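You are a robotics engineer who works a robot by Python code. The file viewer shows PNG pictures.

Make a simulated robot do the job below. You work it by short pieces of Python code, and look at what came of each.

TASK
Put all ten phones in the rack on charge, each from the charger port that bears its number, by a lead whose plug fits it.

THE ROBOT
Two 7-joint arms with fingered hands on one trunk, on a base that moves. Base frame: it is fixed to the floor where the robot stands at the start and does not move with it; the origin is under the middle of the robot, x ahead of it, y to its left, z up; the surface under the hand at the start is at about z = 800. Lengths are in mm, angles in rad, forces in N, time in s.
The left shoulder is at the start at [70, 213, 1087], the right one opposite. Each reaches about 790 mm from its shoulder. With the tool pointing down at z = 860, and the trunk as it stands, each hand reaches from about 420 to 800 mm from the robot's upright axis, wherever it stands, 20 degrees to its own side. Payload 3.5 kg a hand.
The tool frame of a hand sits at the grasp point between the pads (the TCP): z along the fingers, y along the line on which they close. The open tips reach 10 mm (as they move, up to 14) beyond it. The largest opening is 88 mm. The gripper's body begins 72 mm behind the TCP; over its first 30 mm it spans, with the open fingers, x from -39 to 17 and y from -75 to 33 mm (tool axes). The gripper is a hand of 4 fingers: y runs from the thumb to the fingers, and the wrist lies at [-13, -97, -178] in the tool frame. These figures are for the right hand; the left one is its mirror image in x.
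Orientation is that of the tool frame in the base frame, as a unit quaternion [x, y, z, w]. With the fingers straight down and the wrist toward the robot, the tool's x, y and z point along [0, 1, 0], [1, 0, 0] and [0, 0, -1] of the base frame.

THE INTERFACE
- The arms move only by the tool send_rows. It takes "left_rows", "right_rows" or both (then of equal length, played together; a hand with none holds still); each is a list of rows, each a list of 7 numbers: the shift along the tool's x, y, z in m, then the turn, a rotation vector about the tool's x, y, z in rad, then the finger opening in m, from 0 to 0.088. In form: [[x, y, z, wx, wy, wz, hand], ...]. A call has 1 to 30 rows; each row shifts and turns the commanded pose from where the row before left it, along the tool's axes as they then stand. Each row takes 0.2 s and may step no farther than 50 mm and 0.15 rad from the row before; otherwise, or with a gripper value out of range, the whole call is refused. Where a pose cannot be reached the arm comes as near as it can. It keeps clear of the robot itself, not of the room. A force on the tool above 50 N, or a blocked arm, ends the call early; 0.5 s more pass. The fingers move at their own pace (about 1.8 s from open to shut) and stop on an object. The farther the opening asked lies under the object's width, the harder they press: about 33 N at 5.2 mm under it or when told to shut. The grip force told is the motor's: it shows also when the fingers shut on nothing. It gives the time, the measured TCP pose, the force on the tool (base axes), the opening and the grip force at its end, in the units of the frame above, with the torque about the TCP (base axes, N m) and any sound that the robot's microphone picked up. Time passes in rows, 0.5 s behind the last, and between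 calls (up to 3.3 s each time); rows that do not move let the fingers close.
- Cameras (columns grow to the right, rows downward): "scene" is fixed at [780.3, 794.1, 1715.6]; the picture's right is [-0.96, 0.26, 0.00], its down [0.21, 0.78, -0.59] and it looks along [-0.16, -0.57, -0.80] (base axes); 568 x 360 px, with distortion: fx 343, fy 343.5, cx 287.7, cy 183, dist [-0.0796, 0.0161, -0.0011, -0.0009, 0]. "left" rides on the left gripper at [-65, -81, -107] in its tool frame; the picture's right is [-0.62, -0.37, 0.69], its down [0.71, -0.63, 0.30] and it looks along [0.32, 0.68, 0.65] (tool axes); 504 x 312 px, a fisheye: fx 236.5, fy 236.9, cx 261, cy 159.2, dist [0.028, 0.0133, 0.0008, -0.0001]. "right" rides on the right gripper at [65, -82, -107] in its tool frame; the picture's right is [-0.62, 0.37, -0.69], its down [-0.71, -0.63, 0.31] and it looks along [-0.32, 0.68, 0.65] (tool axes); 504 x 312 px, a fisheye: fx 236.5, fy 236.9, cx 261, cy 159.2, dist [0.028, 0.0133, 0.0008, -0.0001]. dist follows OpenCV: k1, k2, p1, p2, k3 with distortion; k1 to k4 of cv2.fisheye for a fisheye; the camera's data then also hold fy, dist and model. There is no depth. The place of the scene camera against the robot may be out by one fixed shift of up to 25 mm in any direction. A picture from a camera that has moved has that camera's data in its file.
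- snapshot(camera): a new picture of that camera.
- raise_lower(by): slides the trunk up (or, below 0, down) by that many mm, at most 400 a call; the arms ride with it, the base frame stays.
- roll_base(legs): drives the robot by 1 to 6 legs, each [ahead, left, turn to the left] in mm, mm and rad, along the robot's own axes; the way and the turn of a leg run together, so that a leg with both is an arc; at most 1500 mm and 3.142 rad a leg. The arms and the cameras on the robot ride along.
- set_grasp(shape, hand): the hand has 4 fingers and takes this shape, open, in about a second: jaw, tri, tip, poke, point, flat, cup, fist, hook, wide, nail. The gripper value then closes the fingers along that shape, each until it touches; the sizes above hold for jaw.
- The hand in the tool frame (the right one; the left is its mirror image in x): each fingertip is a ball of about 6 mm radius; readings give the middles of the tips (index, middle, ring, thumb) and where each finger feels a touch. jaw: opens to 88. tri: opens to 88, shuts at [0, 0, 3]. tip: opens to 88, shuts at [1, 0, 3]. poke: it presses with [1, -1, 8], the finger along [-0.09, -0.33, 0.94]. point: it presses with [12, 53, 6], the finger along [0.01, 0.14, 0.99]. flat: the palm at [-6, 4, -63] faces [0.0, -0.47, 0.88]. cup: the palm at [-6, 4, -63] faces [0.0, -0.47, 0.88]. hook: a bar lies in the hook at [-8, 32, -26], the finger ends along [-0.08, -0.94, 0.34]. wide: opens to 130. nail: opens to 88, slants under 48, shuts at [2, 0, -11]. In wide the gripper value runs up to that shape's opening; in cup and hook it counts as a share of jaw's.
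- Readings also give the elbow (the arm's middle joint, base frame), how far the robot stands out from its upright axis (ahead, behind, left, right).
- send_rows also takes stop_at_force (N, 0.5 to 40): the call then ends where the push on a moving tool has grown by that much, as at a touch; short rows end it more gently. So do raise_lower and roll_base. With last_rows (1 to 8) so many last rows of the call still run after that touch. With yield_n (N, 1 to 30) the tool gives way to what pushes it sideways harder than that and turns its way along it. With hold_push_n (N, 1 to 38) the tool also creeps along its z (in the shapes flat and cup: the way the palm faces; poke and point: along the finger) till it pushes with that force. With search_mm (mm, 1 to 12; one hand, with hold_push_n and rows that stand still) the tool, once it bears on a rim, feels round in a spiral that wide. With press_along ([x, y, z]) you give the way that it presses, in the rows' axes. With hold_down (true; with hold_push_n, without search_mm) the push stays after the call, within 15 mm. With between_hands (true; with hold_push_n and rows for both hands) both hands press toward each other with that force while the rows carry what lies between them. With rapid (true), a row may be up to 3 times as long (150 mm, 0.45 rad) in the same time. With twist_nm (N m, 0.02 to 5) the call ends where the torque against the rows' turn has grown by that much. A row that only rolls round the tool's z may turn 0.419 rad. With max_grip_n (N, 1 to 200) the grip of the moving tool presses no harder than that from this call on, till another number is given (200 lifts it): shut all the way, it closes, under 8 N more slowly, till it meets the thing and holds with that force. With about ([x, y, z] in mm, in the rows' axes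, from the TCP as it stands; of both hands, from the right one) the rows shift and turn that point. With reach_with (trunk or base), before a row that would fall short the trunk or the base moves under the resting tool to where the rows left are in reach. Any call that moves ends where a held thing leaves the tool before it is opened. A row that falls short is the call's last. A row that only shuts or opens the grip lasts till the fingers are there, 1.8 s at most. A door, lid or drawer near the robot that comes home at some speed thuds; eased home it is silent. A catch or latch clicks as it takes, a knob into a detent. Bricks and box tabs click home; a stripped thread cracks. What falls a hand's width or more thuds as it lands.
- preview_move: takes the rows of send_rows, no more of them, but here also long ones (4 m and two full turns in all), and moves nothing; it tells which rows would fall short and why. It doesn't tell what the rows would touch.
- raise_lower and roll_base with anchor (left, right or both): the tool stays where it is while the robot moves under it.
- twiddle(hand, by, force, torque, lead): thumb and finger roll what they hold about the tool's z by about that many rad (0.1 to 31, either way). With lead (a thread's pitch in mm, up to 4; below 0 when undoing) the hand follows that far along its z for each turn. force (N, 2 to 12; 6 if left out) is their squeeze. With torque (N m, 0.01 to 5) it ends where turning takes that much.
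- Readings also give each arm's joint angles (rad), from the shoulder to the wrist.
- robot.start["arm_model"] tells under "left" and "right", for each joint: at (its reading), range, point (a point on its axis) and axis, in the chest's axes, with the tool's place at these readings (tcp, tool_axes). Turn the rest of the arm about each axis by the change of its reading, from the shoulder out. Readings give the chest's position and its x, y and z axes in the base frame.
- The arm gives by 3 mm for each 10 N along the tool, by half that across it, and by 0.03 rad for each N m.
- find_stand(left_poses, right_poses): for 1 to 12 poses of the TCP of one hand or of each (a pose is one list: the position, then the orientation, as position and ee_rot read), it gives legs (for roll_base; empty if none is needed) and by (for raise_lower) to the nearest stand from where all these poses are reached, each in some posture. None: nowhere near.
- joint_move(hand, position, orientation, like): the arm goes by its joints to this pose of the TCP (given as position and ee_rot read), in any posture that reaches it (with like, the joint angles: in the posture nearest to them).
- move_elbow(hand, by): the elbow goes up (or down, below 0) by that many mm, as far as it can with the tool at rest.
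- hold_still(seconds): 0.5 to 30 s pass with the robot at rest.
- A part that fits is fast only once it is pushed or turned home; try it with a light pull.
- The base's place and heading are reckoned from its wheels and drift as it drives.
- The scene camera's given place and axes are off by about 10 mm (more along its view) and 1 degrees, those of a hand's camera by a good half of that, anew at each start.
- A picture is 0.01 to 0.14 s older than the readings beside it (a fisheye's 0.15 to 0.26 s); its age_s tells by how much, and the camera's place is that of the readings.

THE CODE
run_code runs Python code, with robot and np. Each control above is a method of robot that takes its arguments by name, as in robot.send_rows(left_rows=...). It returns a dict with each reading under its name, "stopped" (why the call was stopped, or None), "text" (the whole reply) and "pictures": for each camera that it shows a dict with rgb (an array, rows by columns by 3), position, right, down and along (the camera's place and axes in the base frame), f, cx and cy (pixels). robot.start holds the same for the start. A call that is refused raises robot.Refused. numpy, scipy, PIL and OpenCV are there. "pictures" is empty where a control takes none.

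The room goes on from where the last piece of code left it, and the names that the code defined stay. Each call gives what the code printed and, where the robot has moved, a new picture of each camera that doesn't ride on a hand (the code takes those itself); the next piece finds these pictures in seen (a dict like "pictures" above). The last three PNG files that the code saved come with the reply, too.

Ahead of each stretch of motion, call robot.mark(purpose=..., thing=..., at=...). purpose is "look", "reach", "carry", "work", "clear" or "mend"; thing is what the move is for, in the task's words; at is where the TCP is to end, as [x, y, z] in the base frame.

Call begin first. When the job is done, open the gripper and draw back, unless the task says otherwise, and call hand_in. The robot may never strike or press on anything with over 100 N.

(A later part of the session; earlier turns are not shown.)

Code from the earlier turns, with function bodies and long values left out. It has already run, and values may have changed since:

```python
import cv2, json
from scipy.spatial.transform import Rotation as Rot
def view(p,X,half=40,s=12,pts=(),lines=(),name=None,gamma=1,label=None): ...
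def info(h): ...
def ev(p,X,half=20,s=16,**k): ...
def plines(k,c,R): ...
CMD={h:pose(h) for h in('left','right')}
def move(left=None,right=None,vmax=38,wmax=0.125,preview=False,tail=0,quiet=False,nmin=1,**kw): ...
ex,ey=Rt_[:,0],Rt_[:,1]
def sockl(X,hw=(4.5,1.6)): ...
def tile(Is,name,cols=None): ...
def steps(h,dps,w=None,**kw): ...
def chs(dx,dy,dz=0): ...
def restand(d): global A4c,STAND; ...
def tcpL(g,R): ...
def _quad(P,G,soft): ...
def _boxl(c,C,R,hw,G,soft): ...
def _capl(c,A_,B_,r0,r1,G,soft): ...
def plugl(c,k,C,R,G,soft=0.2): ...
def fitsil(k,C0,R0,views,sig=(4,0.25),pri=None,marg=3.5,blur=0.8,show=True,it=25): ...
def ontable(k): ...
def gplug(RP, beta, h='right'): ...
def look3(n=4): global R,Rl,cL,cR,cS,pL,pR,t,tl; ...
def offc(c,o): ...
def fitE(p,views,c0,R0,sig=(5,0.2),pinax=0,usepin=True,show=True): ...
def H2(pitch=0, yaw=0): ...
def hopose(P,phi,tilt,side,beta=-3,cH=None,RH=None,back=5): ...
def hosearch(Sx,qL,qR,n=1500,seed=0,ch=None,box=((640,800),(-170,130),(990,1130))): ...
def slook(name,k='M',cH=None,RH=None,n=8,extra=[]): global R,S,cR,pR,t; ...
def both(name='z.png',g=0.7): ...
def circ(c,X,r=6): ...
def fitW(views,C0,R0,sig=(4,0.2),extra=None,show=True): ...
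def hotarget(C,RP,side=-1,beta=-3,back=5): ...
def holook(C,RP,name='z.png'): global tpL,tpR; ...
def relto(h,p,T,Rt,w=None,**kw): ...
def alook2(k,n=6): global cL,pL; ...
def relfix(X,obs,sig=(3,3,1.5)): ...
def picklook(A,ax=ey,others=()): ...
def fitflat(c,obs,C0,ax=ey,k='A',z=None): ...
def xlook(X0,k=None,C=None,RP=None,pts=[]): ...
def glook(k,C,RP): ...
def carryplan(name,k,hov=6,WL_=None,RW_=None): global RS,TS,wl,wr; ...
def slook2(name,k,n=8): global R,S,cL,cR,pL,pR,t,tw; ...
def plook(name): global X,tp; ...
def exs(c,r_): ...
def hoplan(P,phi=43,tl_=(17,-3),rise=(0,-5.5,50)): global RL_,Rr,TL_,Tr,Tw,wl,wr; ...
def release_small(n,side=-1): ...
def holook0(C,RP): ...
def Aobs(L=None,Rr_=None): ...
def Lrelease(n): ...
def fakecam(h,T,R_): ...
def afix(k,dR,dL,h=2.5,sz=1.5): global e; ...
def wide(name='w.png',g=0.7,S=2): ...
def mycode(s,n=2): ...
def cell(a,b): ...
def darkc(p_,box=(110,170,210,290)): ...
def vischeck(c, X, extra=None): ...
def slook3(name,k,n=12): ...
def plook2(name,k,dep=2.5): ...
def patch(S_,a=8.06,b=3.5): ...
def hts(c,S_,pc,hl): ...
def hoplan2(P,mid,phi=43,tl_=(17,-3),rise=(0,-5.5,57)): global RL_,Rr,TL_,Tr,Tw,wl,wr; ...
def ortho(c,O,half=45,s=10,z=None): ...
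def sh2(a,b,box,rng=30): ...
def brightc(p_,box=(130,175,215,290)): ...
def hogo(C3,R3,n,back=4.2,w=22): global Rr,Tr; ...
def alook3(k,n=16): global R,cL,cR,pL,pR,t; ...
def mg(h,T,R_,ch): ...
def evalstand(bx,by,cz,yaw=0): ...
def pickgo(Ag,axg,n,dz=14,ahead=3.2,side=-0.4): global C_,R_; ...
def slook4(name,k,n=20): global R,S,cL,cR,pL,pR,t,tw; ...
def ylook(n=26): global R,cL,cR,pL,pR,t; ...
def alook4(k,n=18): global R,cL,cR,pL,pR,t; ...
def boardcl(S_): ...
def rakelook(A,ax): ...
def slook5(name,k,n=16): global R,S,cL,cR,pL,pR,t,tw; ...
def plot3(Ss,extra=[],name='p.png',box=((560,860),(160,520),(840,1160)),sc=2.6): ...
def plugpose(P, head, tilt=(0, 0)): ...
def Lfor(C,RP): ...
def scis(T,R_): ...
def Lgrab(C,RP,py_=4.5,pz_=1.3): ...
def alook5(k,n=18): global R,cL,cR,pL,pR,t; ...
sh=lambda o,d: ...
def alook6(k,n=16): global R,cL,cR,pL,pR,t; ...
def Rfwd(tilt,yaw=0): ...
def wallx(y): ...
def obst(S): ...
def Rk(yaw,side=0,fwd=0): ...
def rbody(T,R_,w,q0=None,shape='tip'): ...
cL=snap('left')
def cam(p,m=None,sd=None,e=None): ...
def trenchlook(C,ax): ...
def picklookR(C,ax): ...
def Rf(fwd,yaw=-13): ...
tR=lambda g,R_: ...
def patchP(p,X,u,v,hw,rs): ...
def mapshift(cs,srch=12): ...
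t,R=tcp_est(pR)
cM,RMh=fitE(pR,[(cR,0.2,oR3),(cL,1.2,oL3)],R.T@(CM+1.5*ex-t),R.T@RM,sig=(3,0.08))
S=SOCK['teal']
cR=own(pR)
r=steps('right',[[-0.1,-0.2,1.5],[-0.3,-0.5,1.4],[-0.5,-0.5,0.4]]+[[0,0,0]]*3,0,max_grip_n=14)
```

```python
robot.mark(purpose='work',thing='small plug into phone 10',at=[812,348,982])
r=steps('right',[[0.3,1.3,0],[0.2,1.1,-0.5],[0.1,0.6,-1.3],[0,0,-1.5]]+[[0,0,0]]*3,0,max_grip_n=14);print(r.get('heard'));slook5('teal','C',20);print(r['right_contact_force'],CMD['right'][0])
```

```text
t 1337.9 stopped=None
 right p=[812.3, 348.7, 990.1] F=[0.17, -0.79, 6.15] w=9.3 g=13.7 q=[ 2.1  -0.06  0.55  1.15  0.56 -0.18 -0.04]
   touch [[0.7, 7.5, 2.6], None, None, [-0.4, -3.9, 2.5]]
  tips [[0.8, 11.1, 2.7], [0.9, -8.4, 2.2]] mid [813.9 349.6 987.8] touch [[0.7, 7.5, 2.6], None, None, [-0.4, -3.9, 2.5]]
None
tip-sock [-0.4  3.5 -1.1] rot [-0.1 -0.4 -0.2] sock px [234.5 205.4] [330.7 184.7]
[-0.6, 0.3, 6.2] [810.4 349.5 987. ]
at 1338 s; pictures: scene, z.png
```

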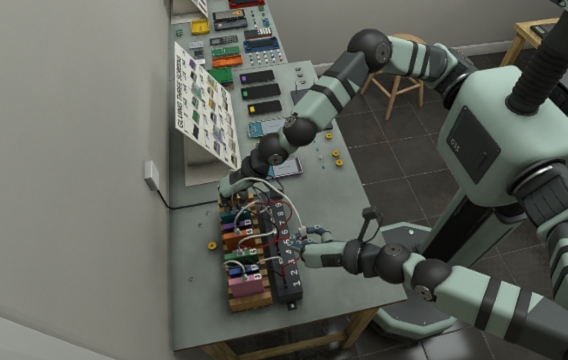

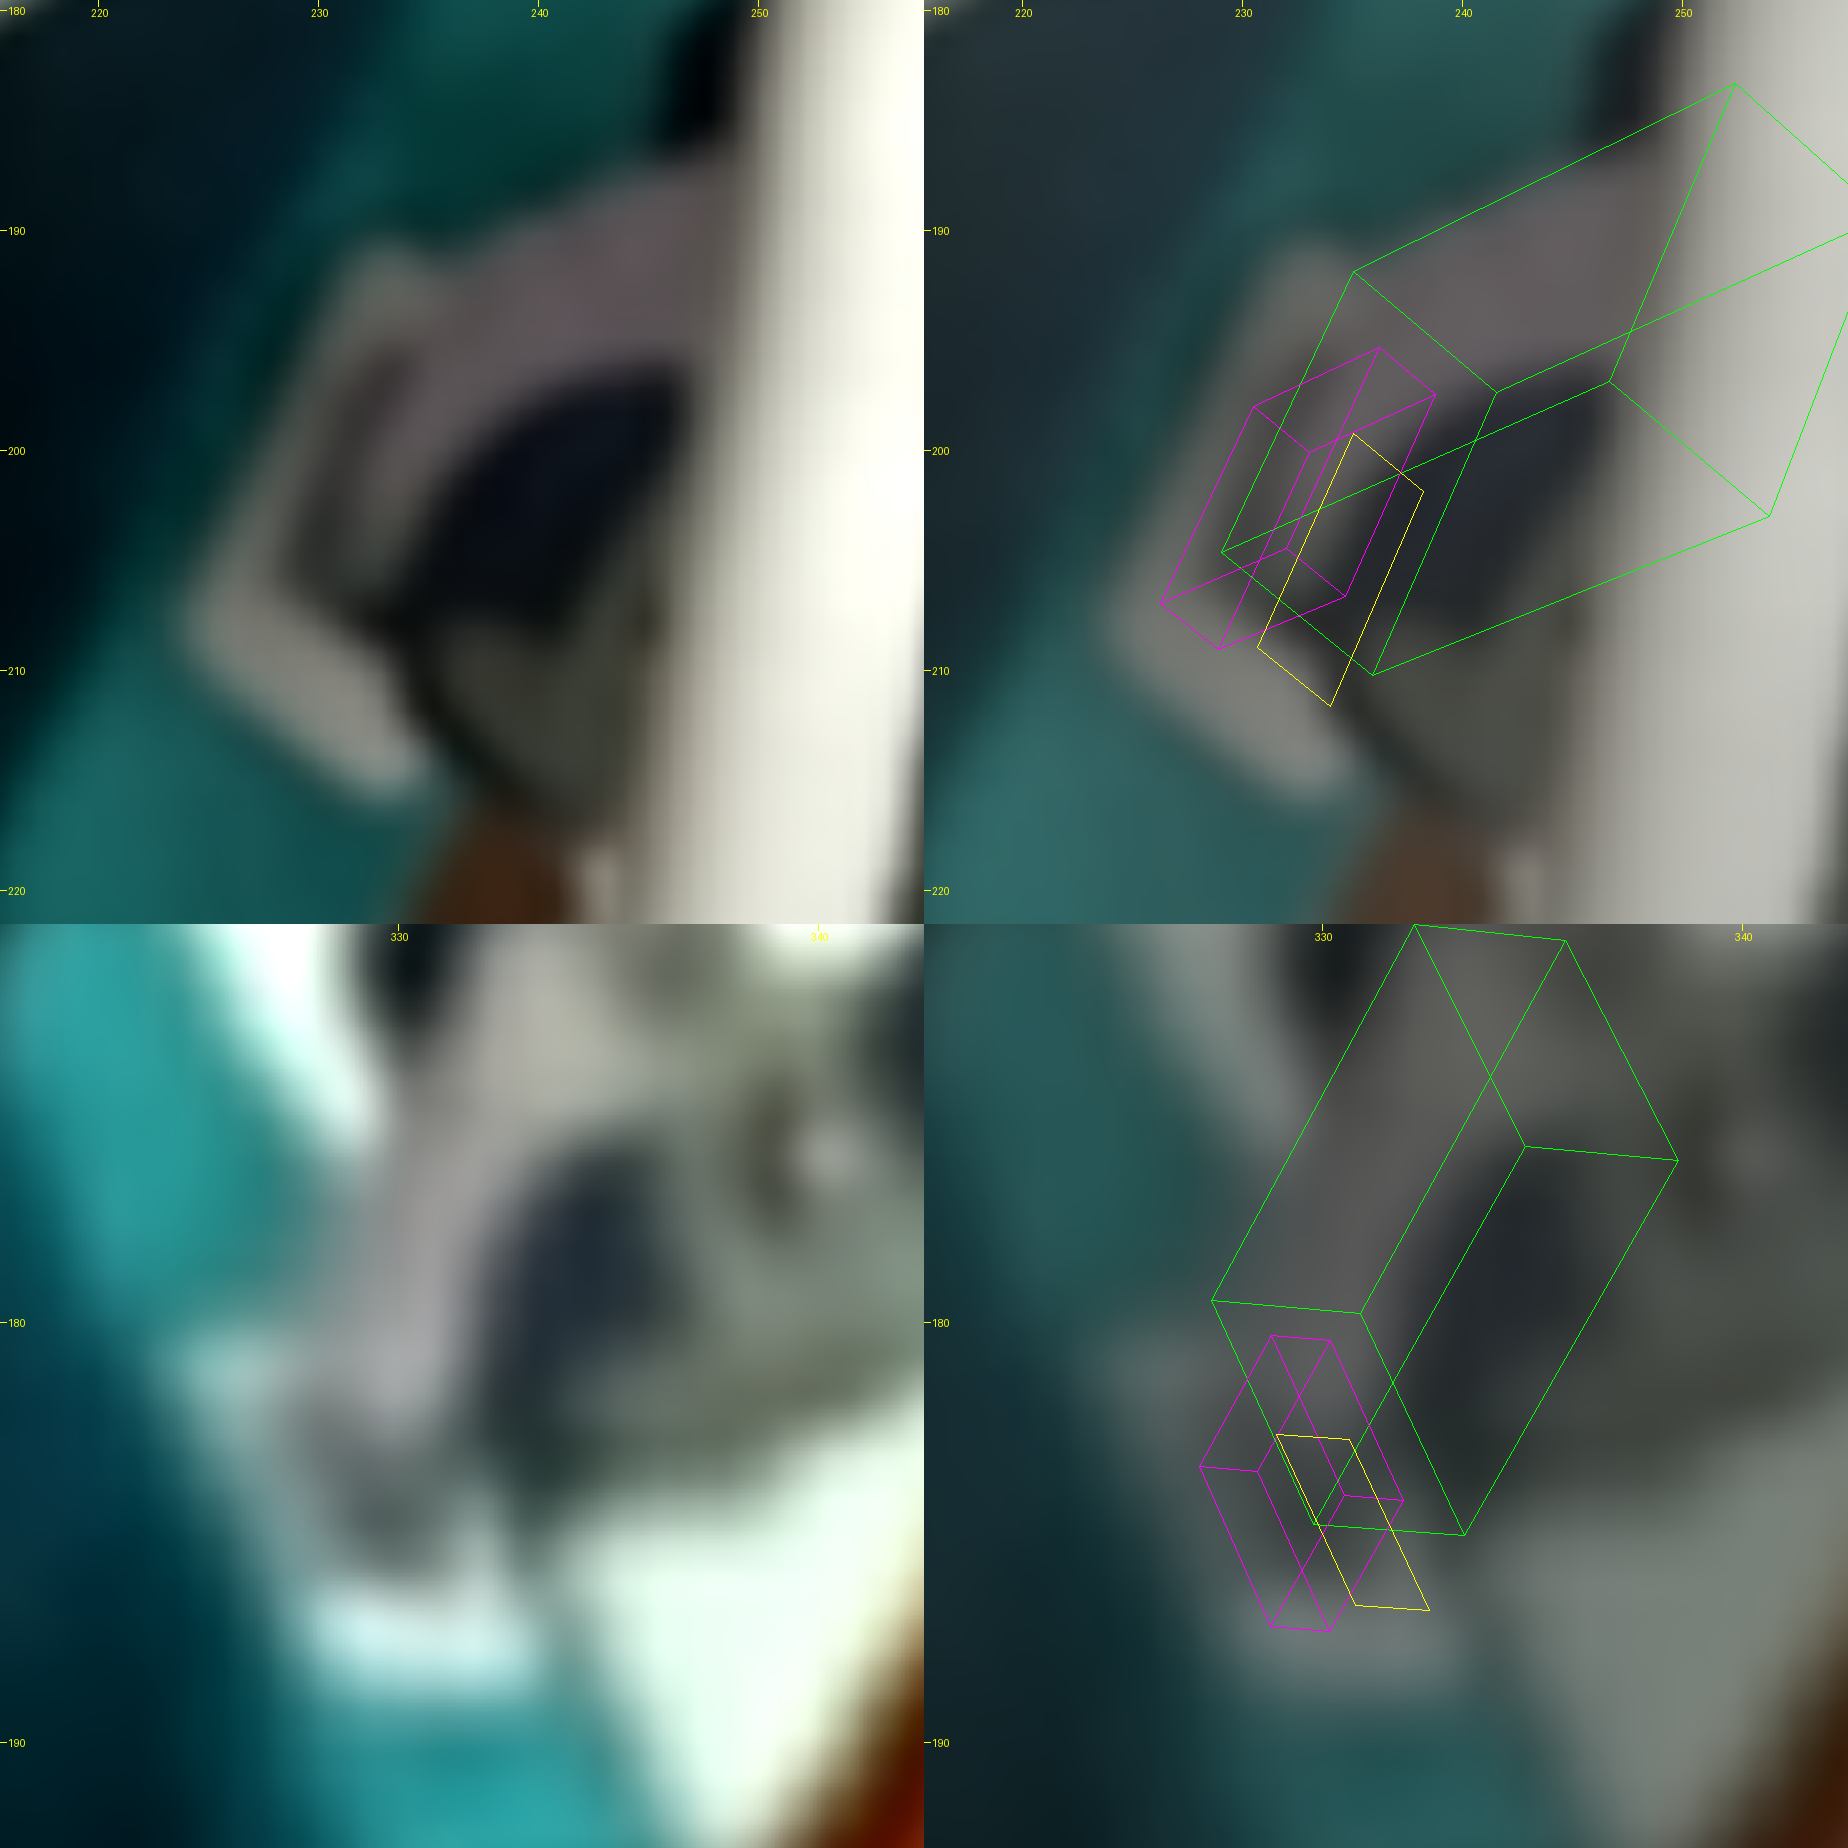

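```python
r=steps('right',[[0,0,0],[-0.1,-0.1,-1.4],[-0.1,-0.1,-1.4],[-0.1,-0.1,-1.2]]+[[0,0,0]]*3,0,max_grip_n=16);print(r.get('heard'));slook5('teal','C',20);print(r['right_contact_force'],CMD['right'][0])
```

```text
t 1339.4 stopped=None
 right p=[811.3, 348.6, 989.6] F=[0.69, -1.17, 11.02] w=8.7 g=15.9 q=[ 2.1  -0.06  0.54  1.15  0.56 -0.17 -0.04]
   touch [[0.3, 7.5, 2.8], None, None, [-1.3, -3.6, 1.9]]
  tips [[-0.2, 11.0, 2.9], [-0.7, -7.2, 1.9]] mid [813.3 348.1 987.3] touch [[0.3, 7.5, 2.8], None, None, [-1.3, -3.6, 1.9]]
None
tip-sock [-1.1  4.1 -1.8] rot [-0.  -0.5 -0.3] sock px [236.  204.7] [330.6 184.7]
[-0.2, -1.4, 10.9] [810.1 349.2 983. ]
at 1339 s; pictures: scene, z.png
```

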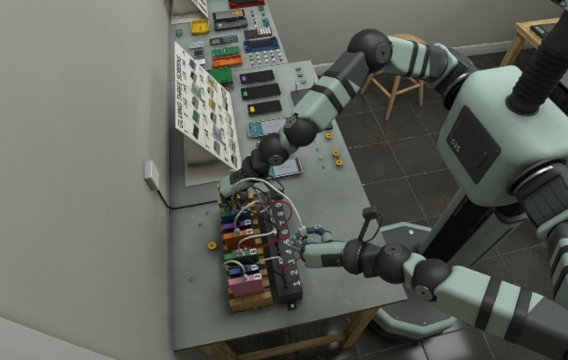

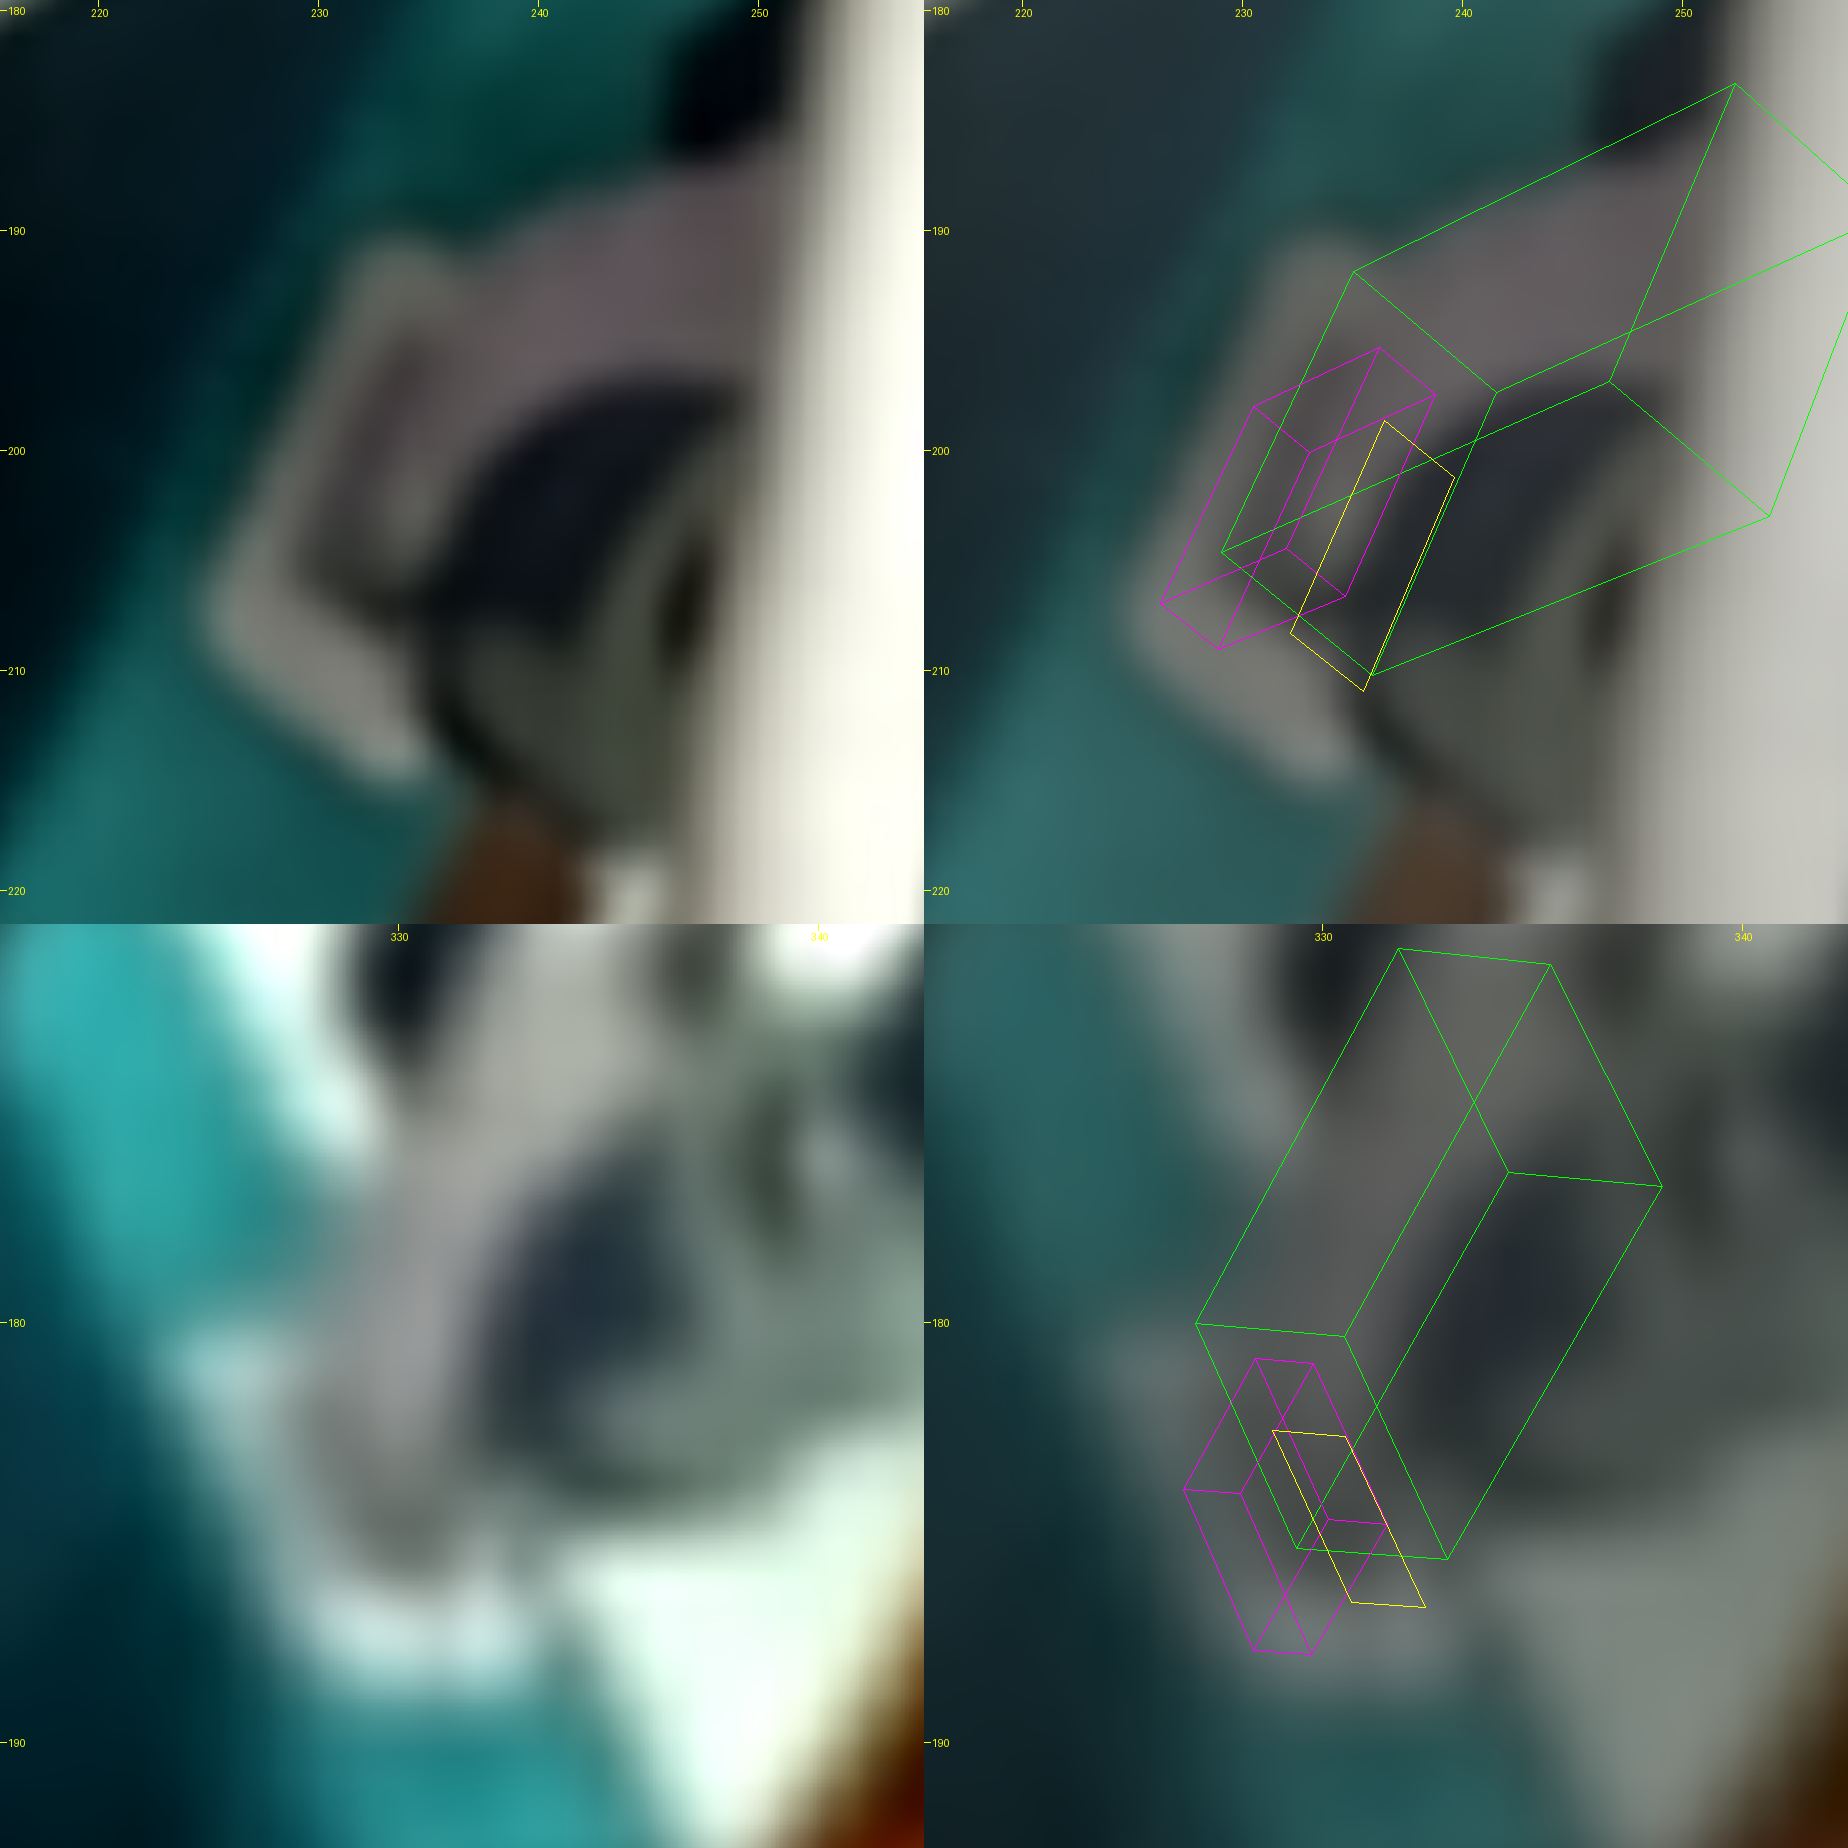

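```python
cRp=cR;cLp=cL;tp_,Rp_=t,R
robot.mark(purpose='mend',thing='small plug on the rim of phone 10\'s socket',at=[811,347,994])
r=steps('right',[[0.1,0,3],[0.2,-0.2,3],[0.1,-0.5,2.5],[0,-0.3,2]]+[[0,0,0]]*4,0,max_grip_n=13);print(r.get('heard'));slook5('teal','C',24);print(r['right_contact_force'],CMD['right'][0])
tile([ev(cR,(229,203),15,31),view(cR,(229,203),15,31,gamma=1.0,lines=plines('C',t+R@cM,R@RMh)+[sockl(S)]),ev(cRp,(232,203),15,31)],'s.png',2)
```

```text
t 1341.1 stopped=None
 right p=[811.4, 347.1, 993.6] F=[0.18, 0.03, 0.19] w=7.9 g=13.4 q=[ 2.12 -0.06  0.55  1.15  0.57 -0.18 -0.04]
   touch [[-0.1, 7.8, 2.9], None, None, [0.1, -4.5, 1.3]]
  tips [[-0.2, 11.0, 2.9], [-1.2, -7.7, 1.8]] mid [813.1 346.4 991.3] touch [[-0.1, 7.8, 2.9], None, None, [0.1, -4.5, 1.3]]
None
tip-sock [-1.   2.2  1.9] rot [-0.2 -0.1 -0.1] sock px [230.9 204.8] [330.8 184.3]
[0.0, 0.3, 0.5] [810.5 348.2 993.5]
at 1341 s; pictures: scene, z.png, s.png
```

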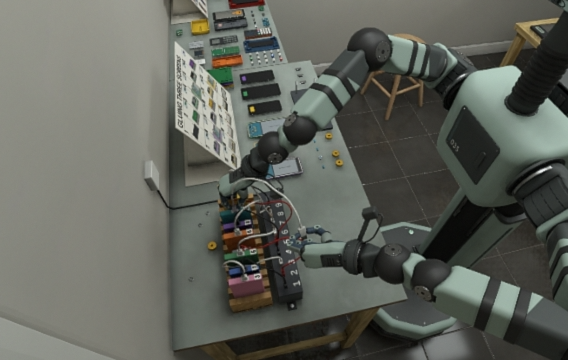

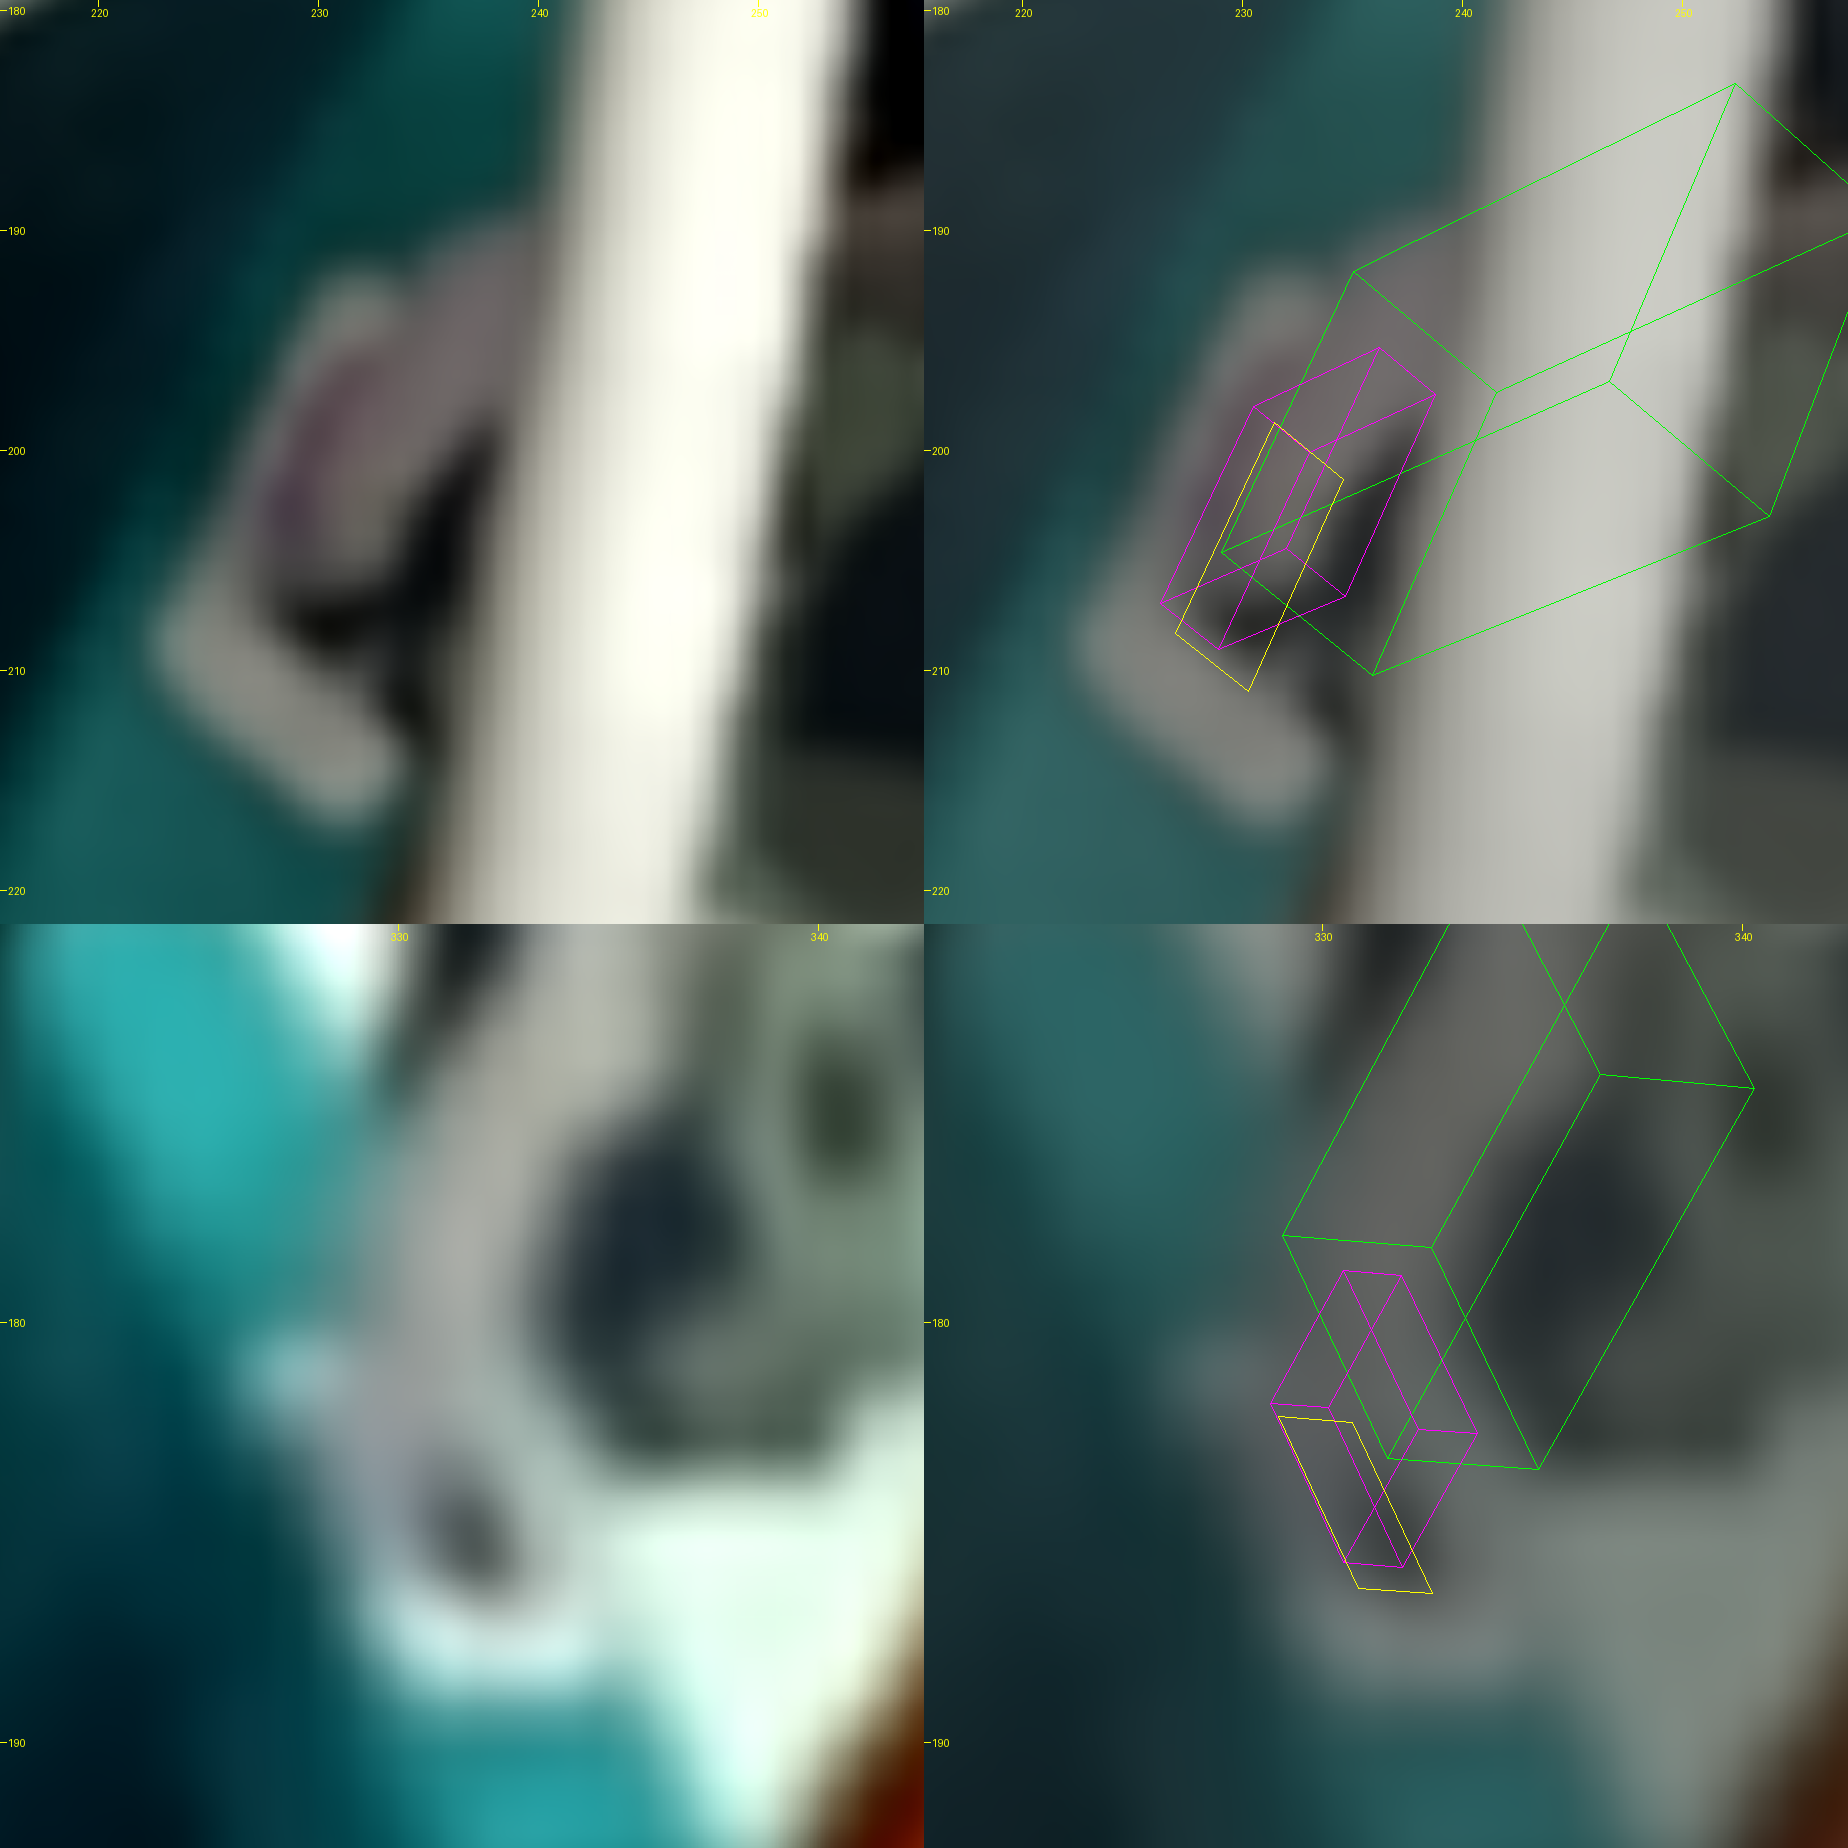

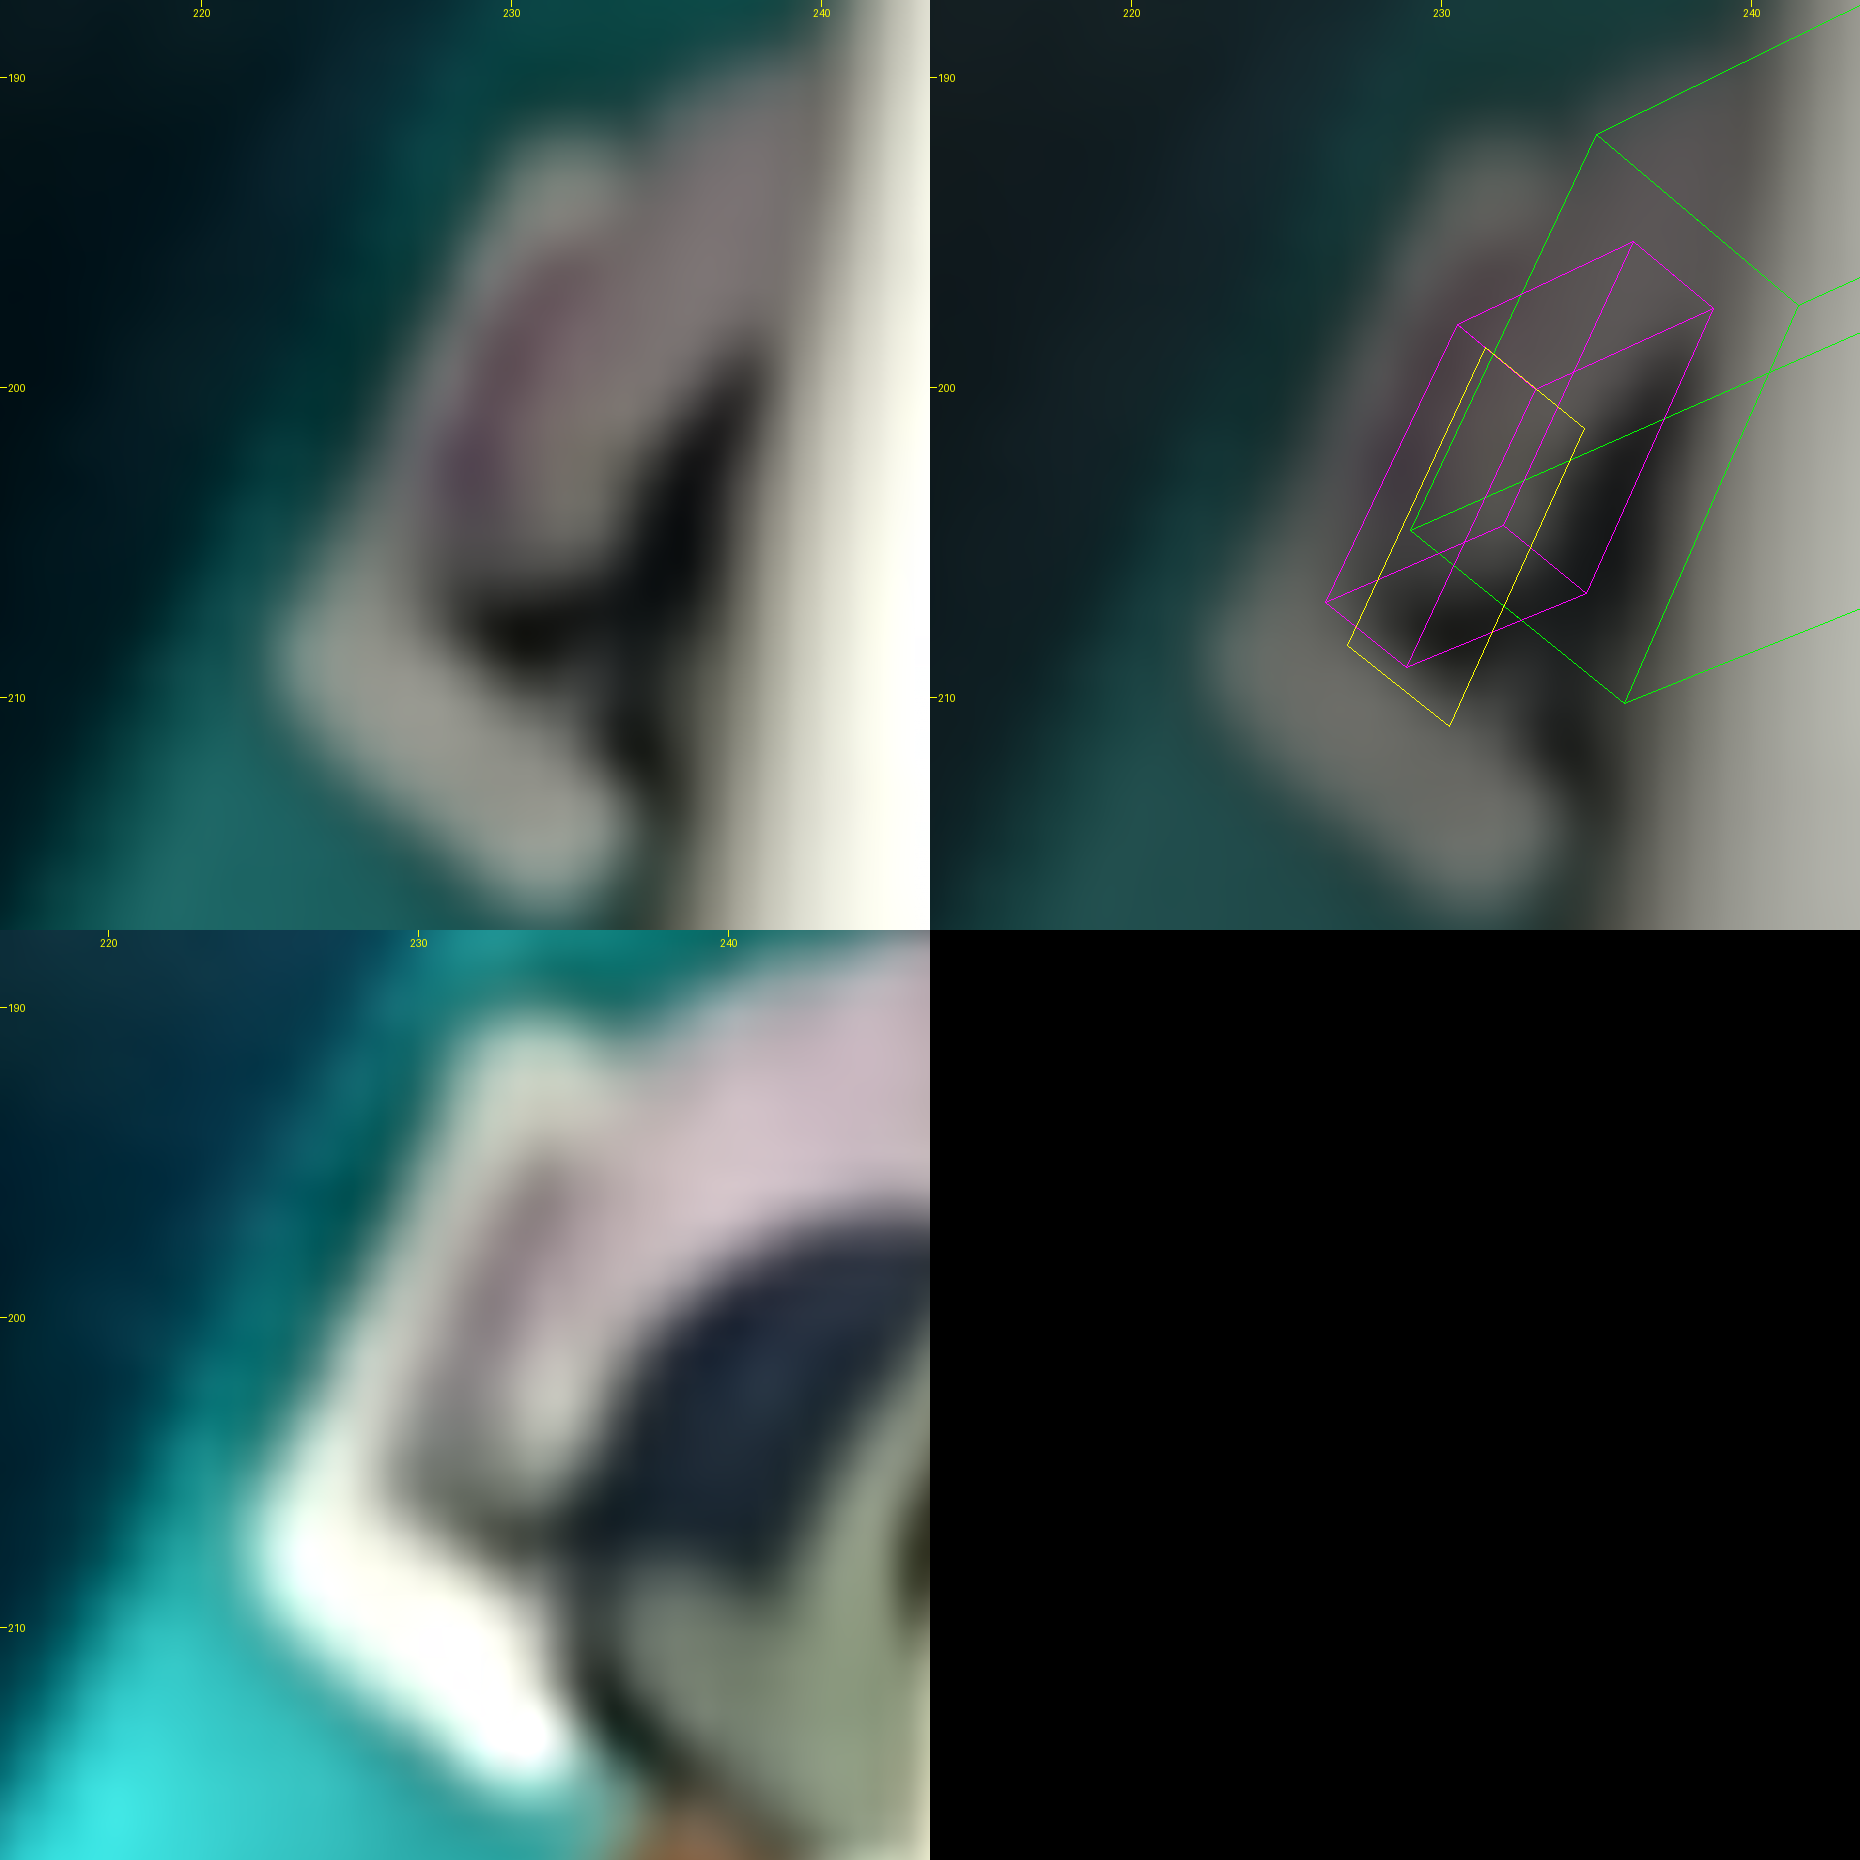

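```python
p0,R0=CMD['right'];tipt=cM+RMh[:,1]*15.9
Rn=Rot.from_rotvec(-ex*np.radians(2.0)).as_matrix()@R0
pn=p0+R0@tipt-Rn@tipt+[0.1,-3.4,-1.4];print(pn-p0,Rn[:,2])
r=move(right=(pn,Rn,0),nmin=3,tail=4);info('right');slook5('teal','C',24);print(r['right_contact_force'],CMD['right'][0])
def edgeprof(c,u0,v0,half=3,name=None):
    # mean colour profile across the plate's long edge (slope .47), along u
    im=np.asarray(c['rgb'],np.float32);us=np.arange(-9,9.01,0.5);out=[]
    for dv in np.arange(-half,half+.1,.5):
        out.append(cv2.remap(im,(u0+us-0.47*dv)[None].astype(np.float32),np.full((1,len(us)),v0+dv,np.float32),cv2.INTER_CUBIC)[0])
    return u0+us,np.mean(out,0)
import matplotlib;matplotlib.use('Agg');import matplotlib.pyplot as plt
fig,ax=plt.subplots(2,1,figsize=(12,9))
for a_,(c_,u0) in zip(ax,((cRp,230.5),(cR,228))):
    u_,pr=edgeprof(c_,u0,200);[a_.plot(u_,pr[:,i],'rgb'[i]) for i in range(3)];a_.grid();a_.set_xticks(np.arange(round(u0)-9,round(u0)+10))
plt.savefig('s.png');plt.close()
```

```text
[ 0.13 -2.61 -1.39] [ 0.07  0.03 -1.  ]
t 1342.7 stopped=None
 right p=[811.5, 345.2, 991.1] F=[-0.21, -0.07, -0.16] w=7.9 g=13.8 q=[ 2.11 -0.08  0.53  1.14  0.58 -0.19 -0.05]
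   touch [[1.8, 7.5, 2.9], None, None, [0.0, -4.3, 2.4]]
  err right [ 0.9 -0.4 -1. ] [ 0.1  0.1 -0.1]
  tips [[0.6, 11.8, 2.9], [-1.2, -7.7, 1.8]] mid [813.7 344.8 988.9] touch [[1.8, 7.5, 2.9], None, None, [0.0, -4.3, 2.4]]
tip-sock [-0.8 -0.7  0.4] rot [-1.8 -0.  -0.2] sock px [229.  202.2] [330.8 184.2]
[0.5, 0.5, 0.5] [810.63 345.59 992.11]
Traceback (most recent call last):
  File "code770", line 11, in <module>
    import matplotlib;matplotlib.use('Agg');import matplotlib.pyplot as plt
    ^^^^^^^^^^^^^^^^^
ModuleNotFoundError: No module named 'matplotlib'
at 1343 s; pictures: scene, z.png
```

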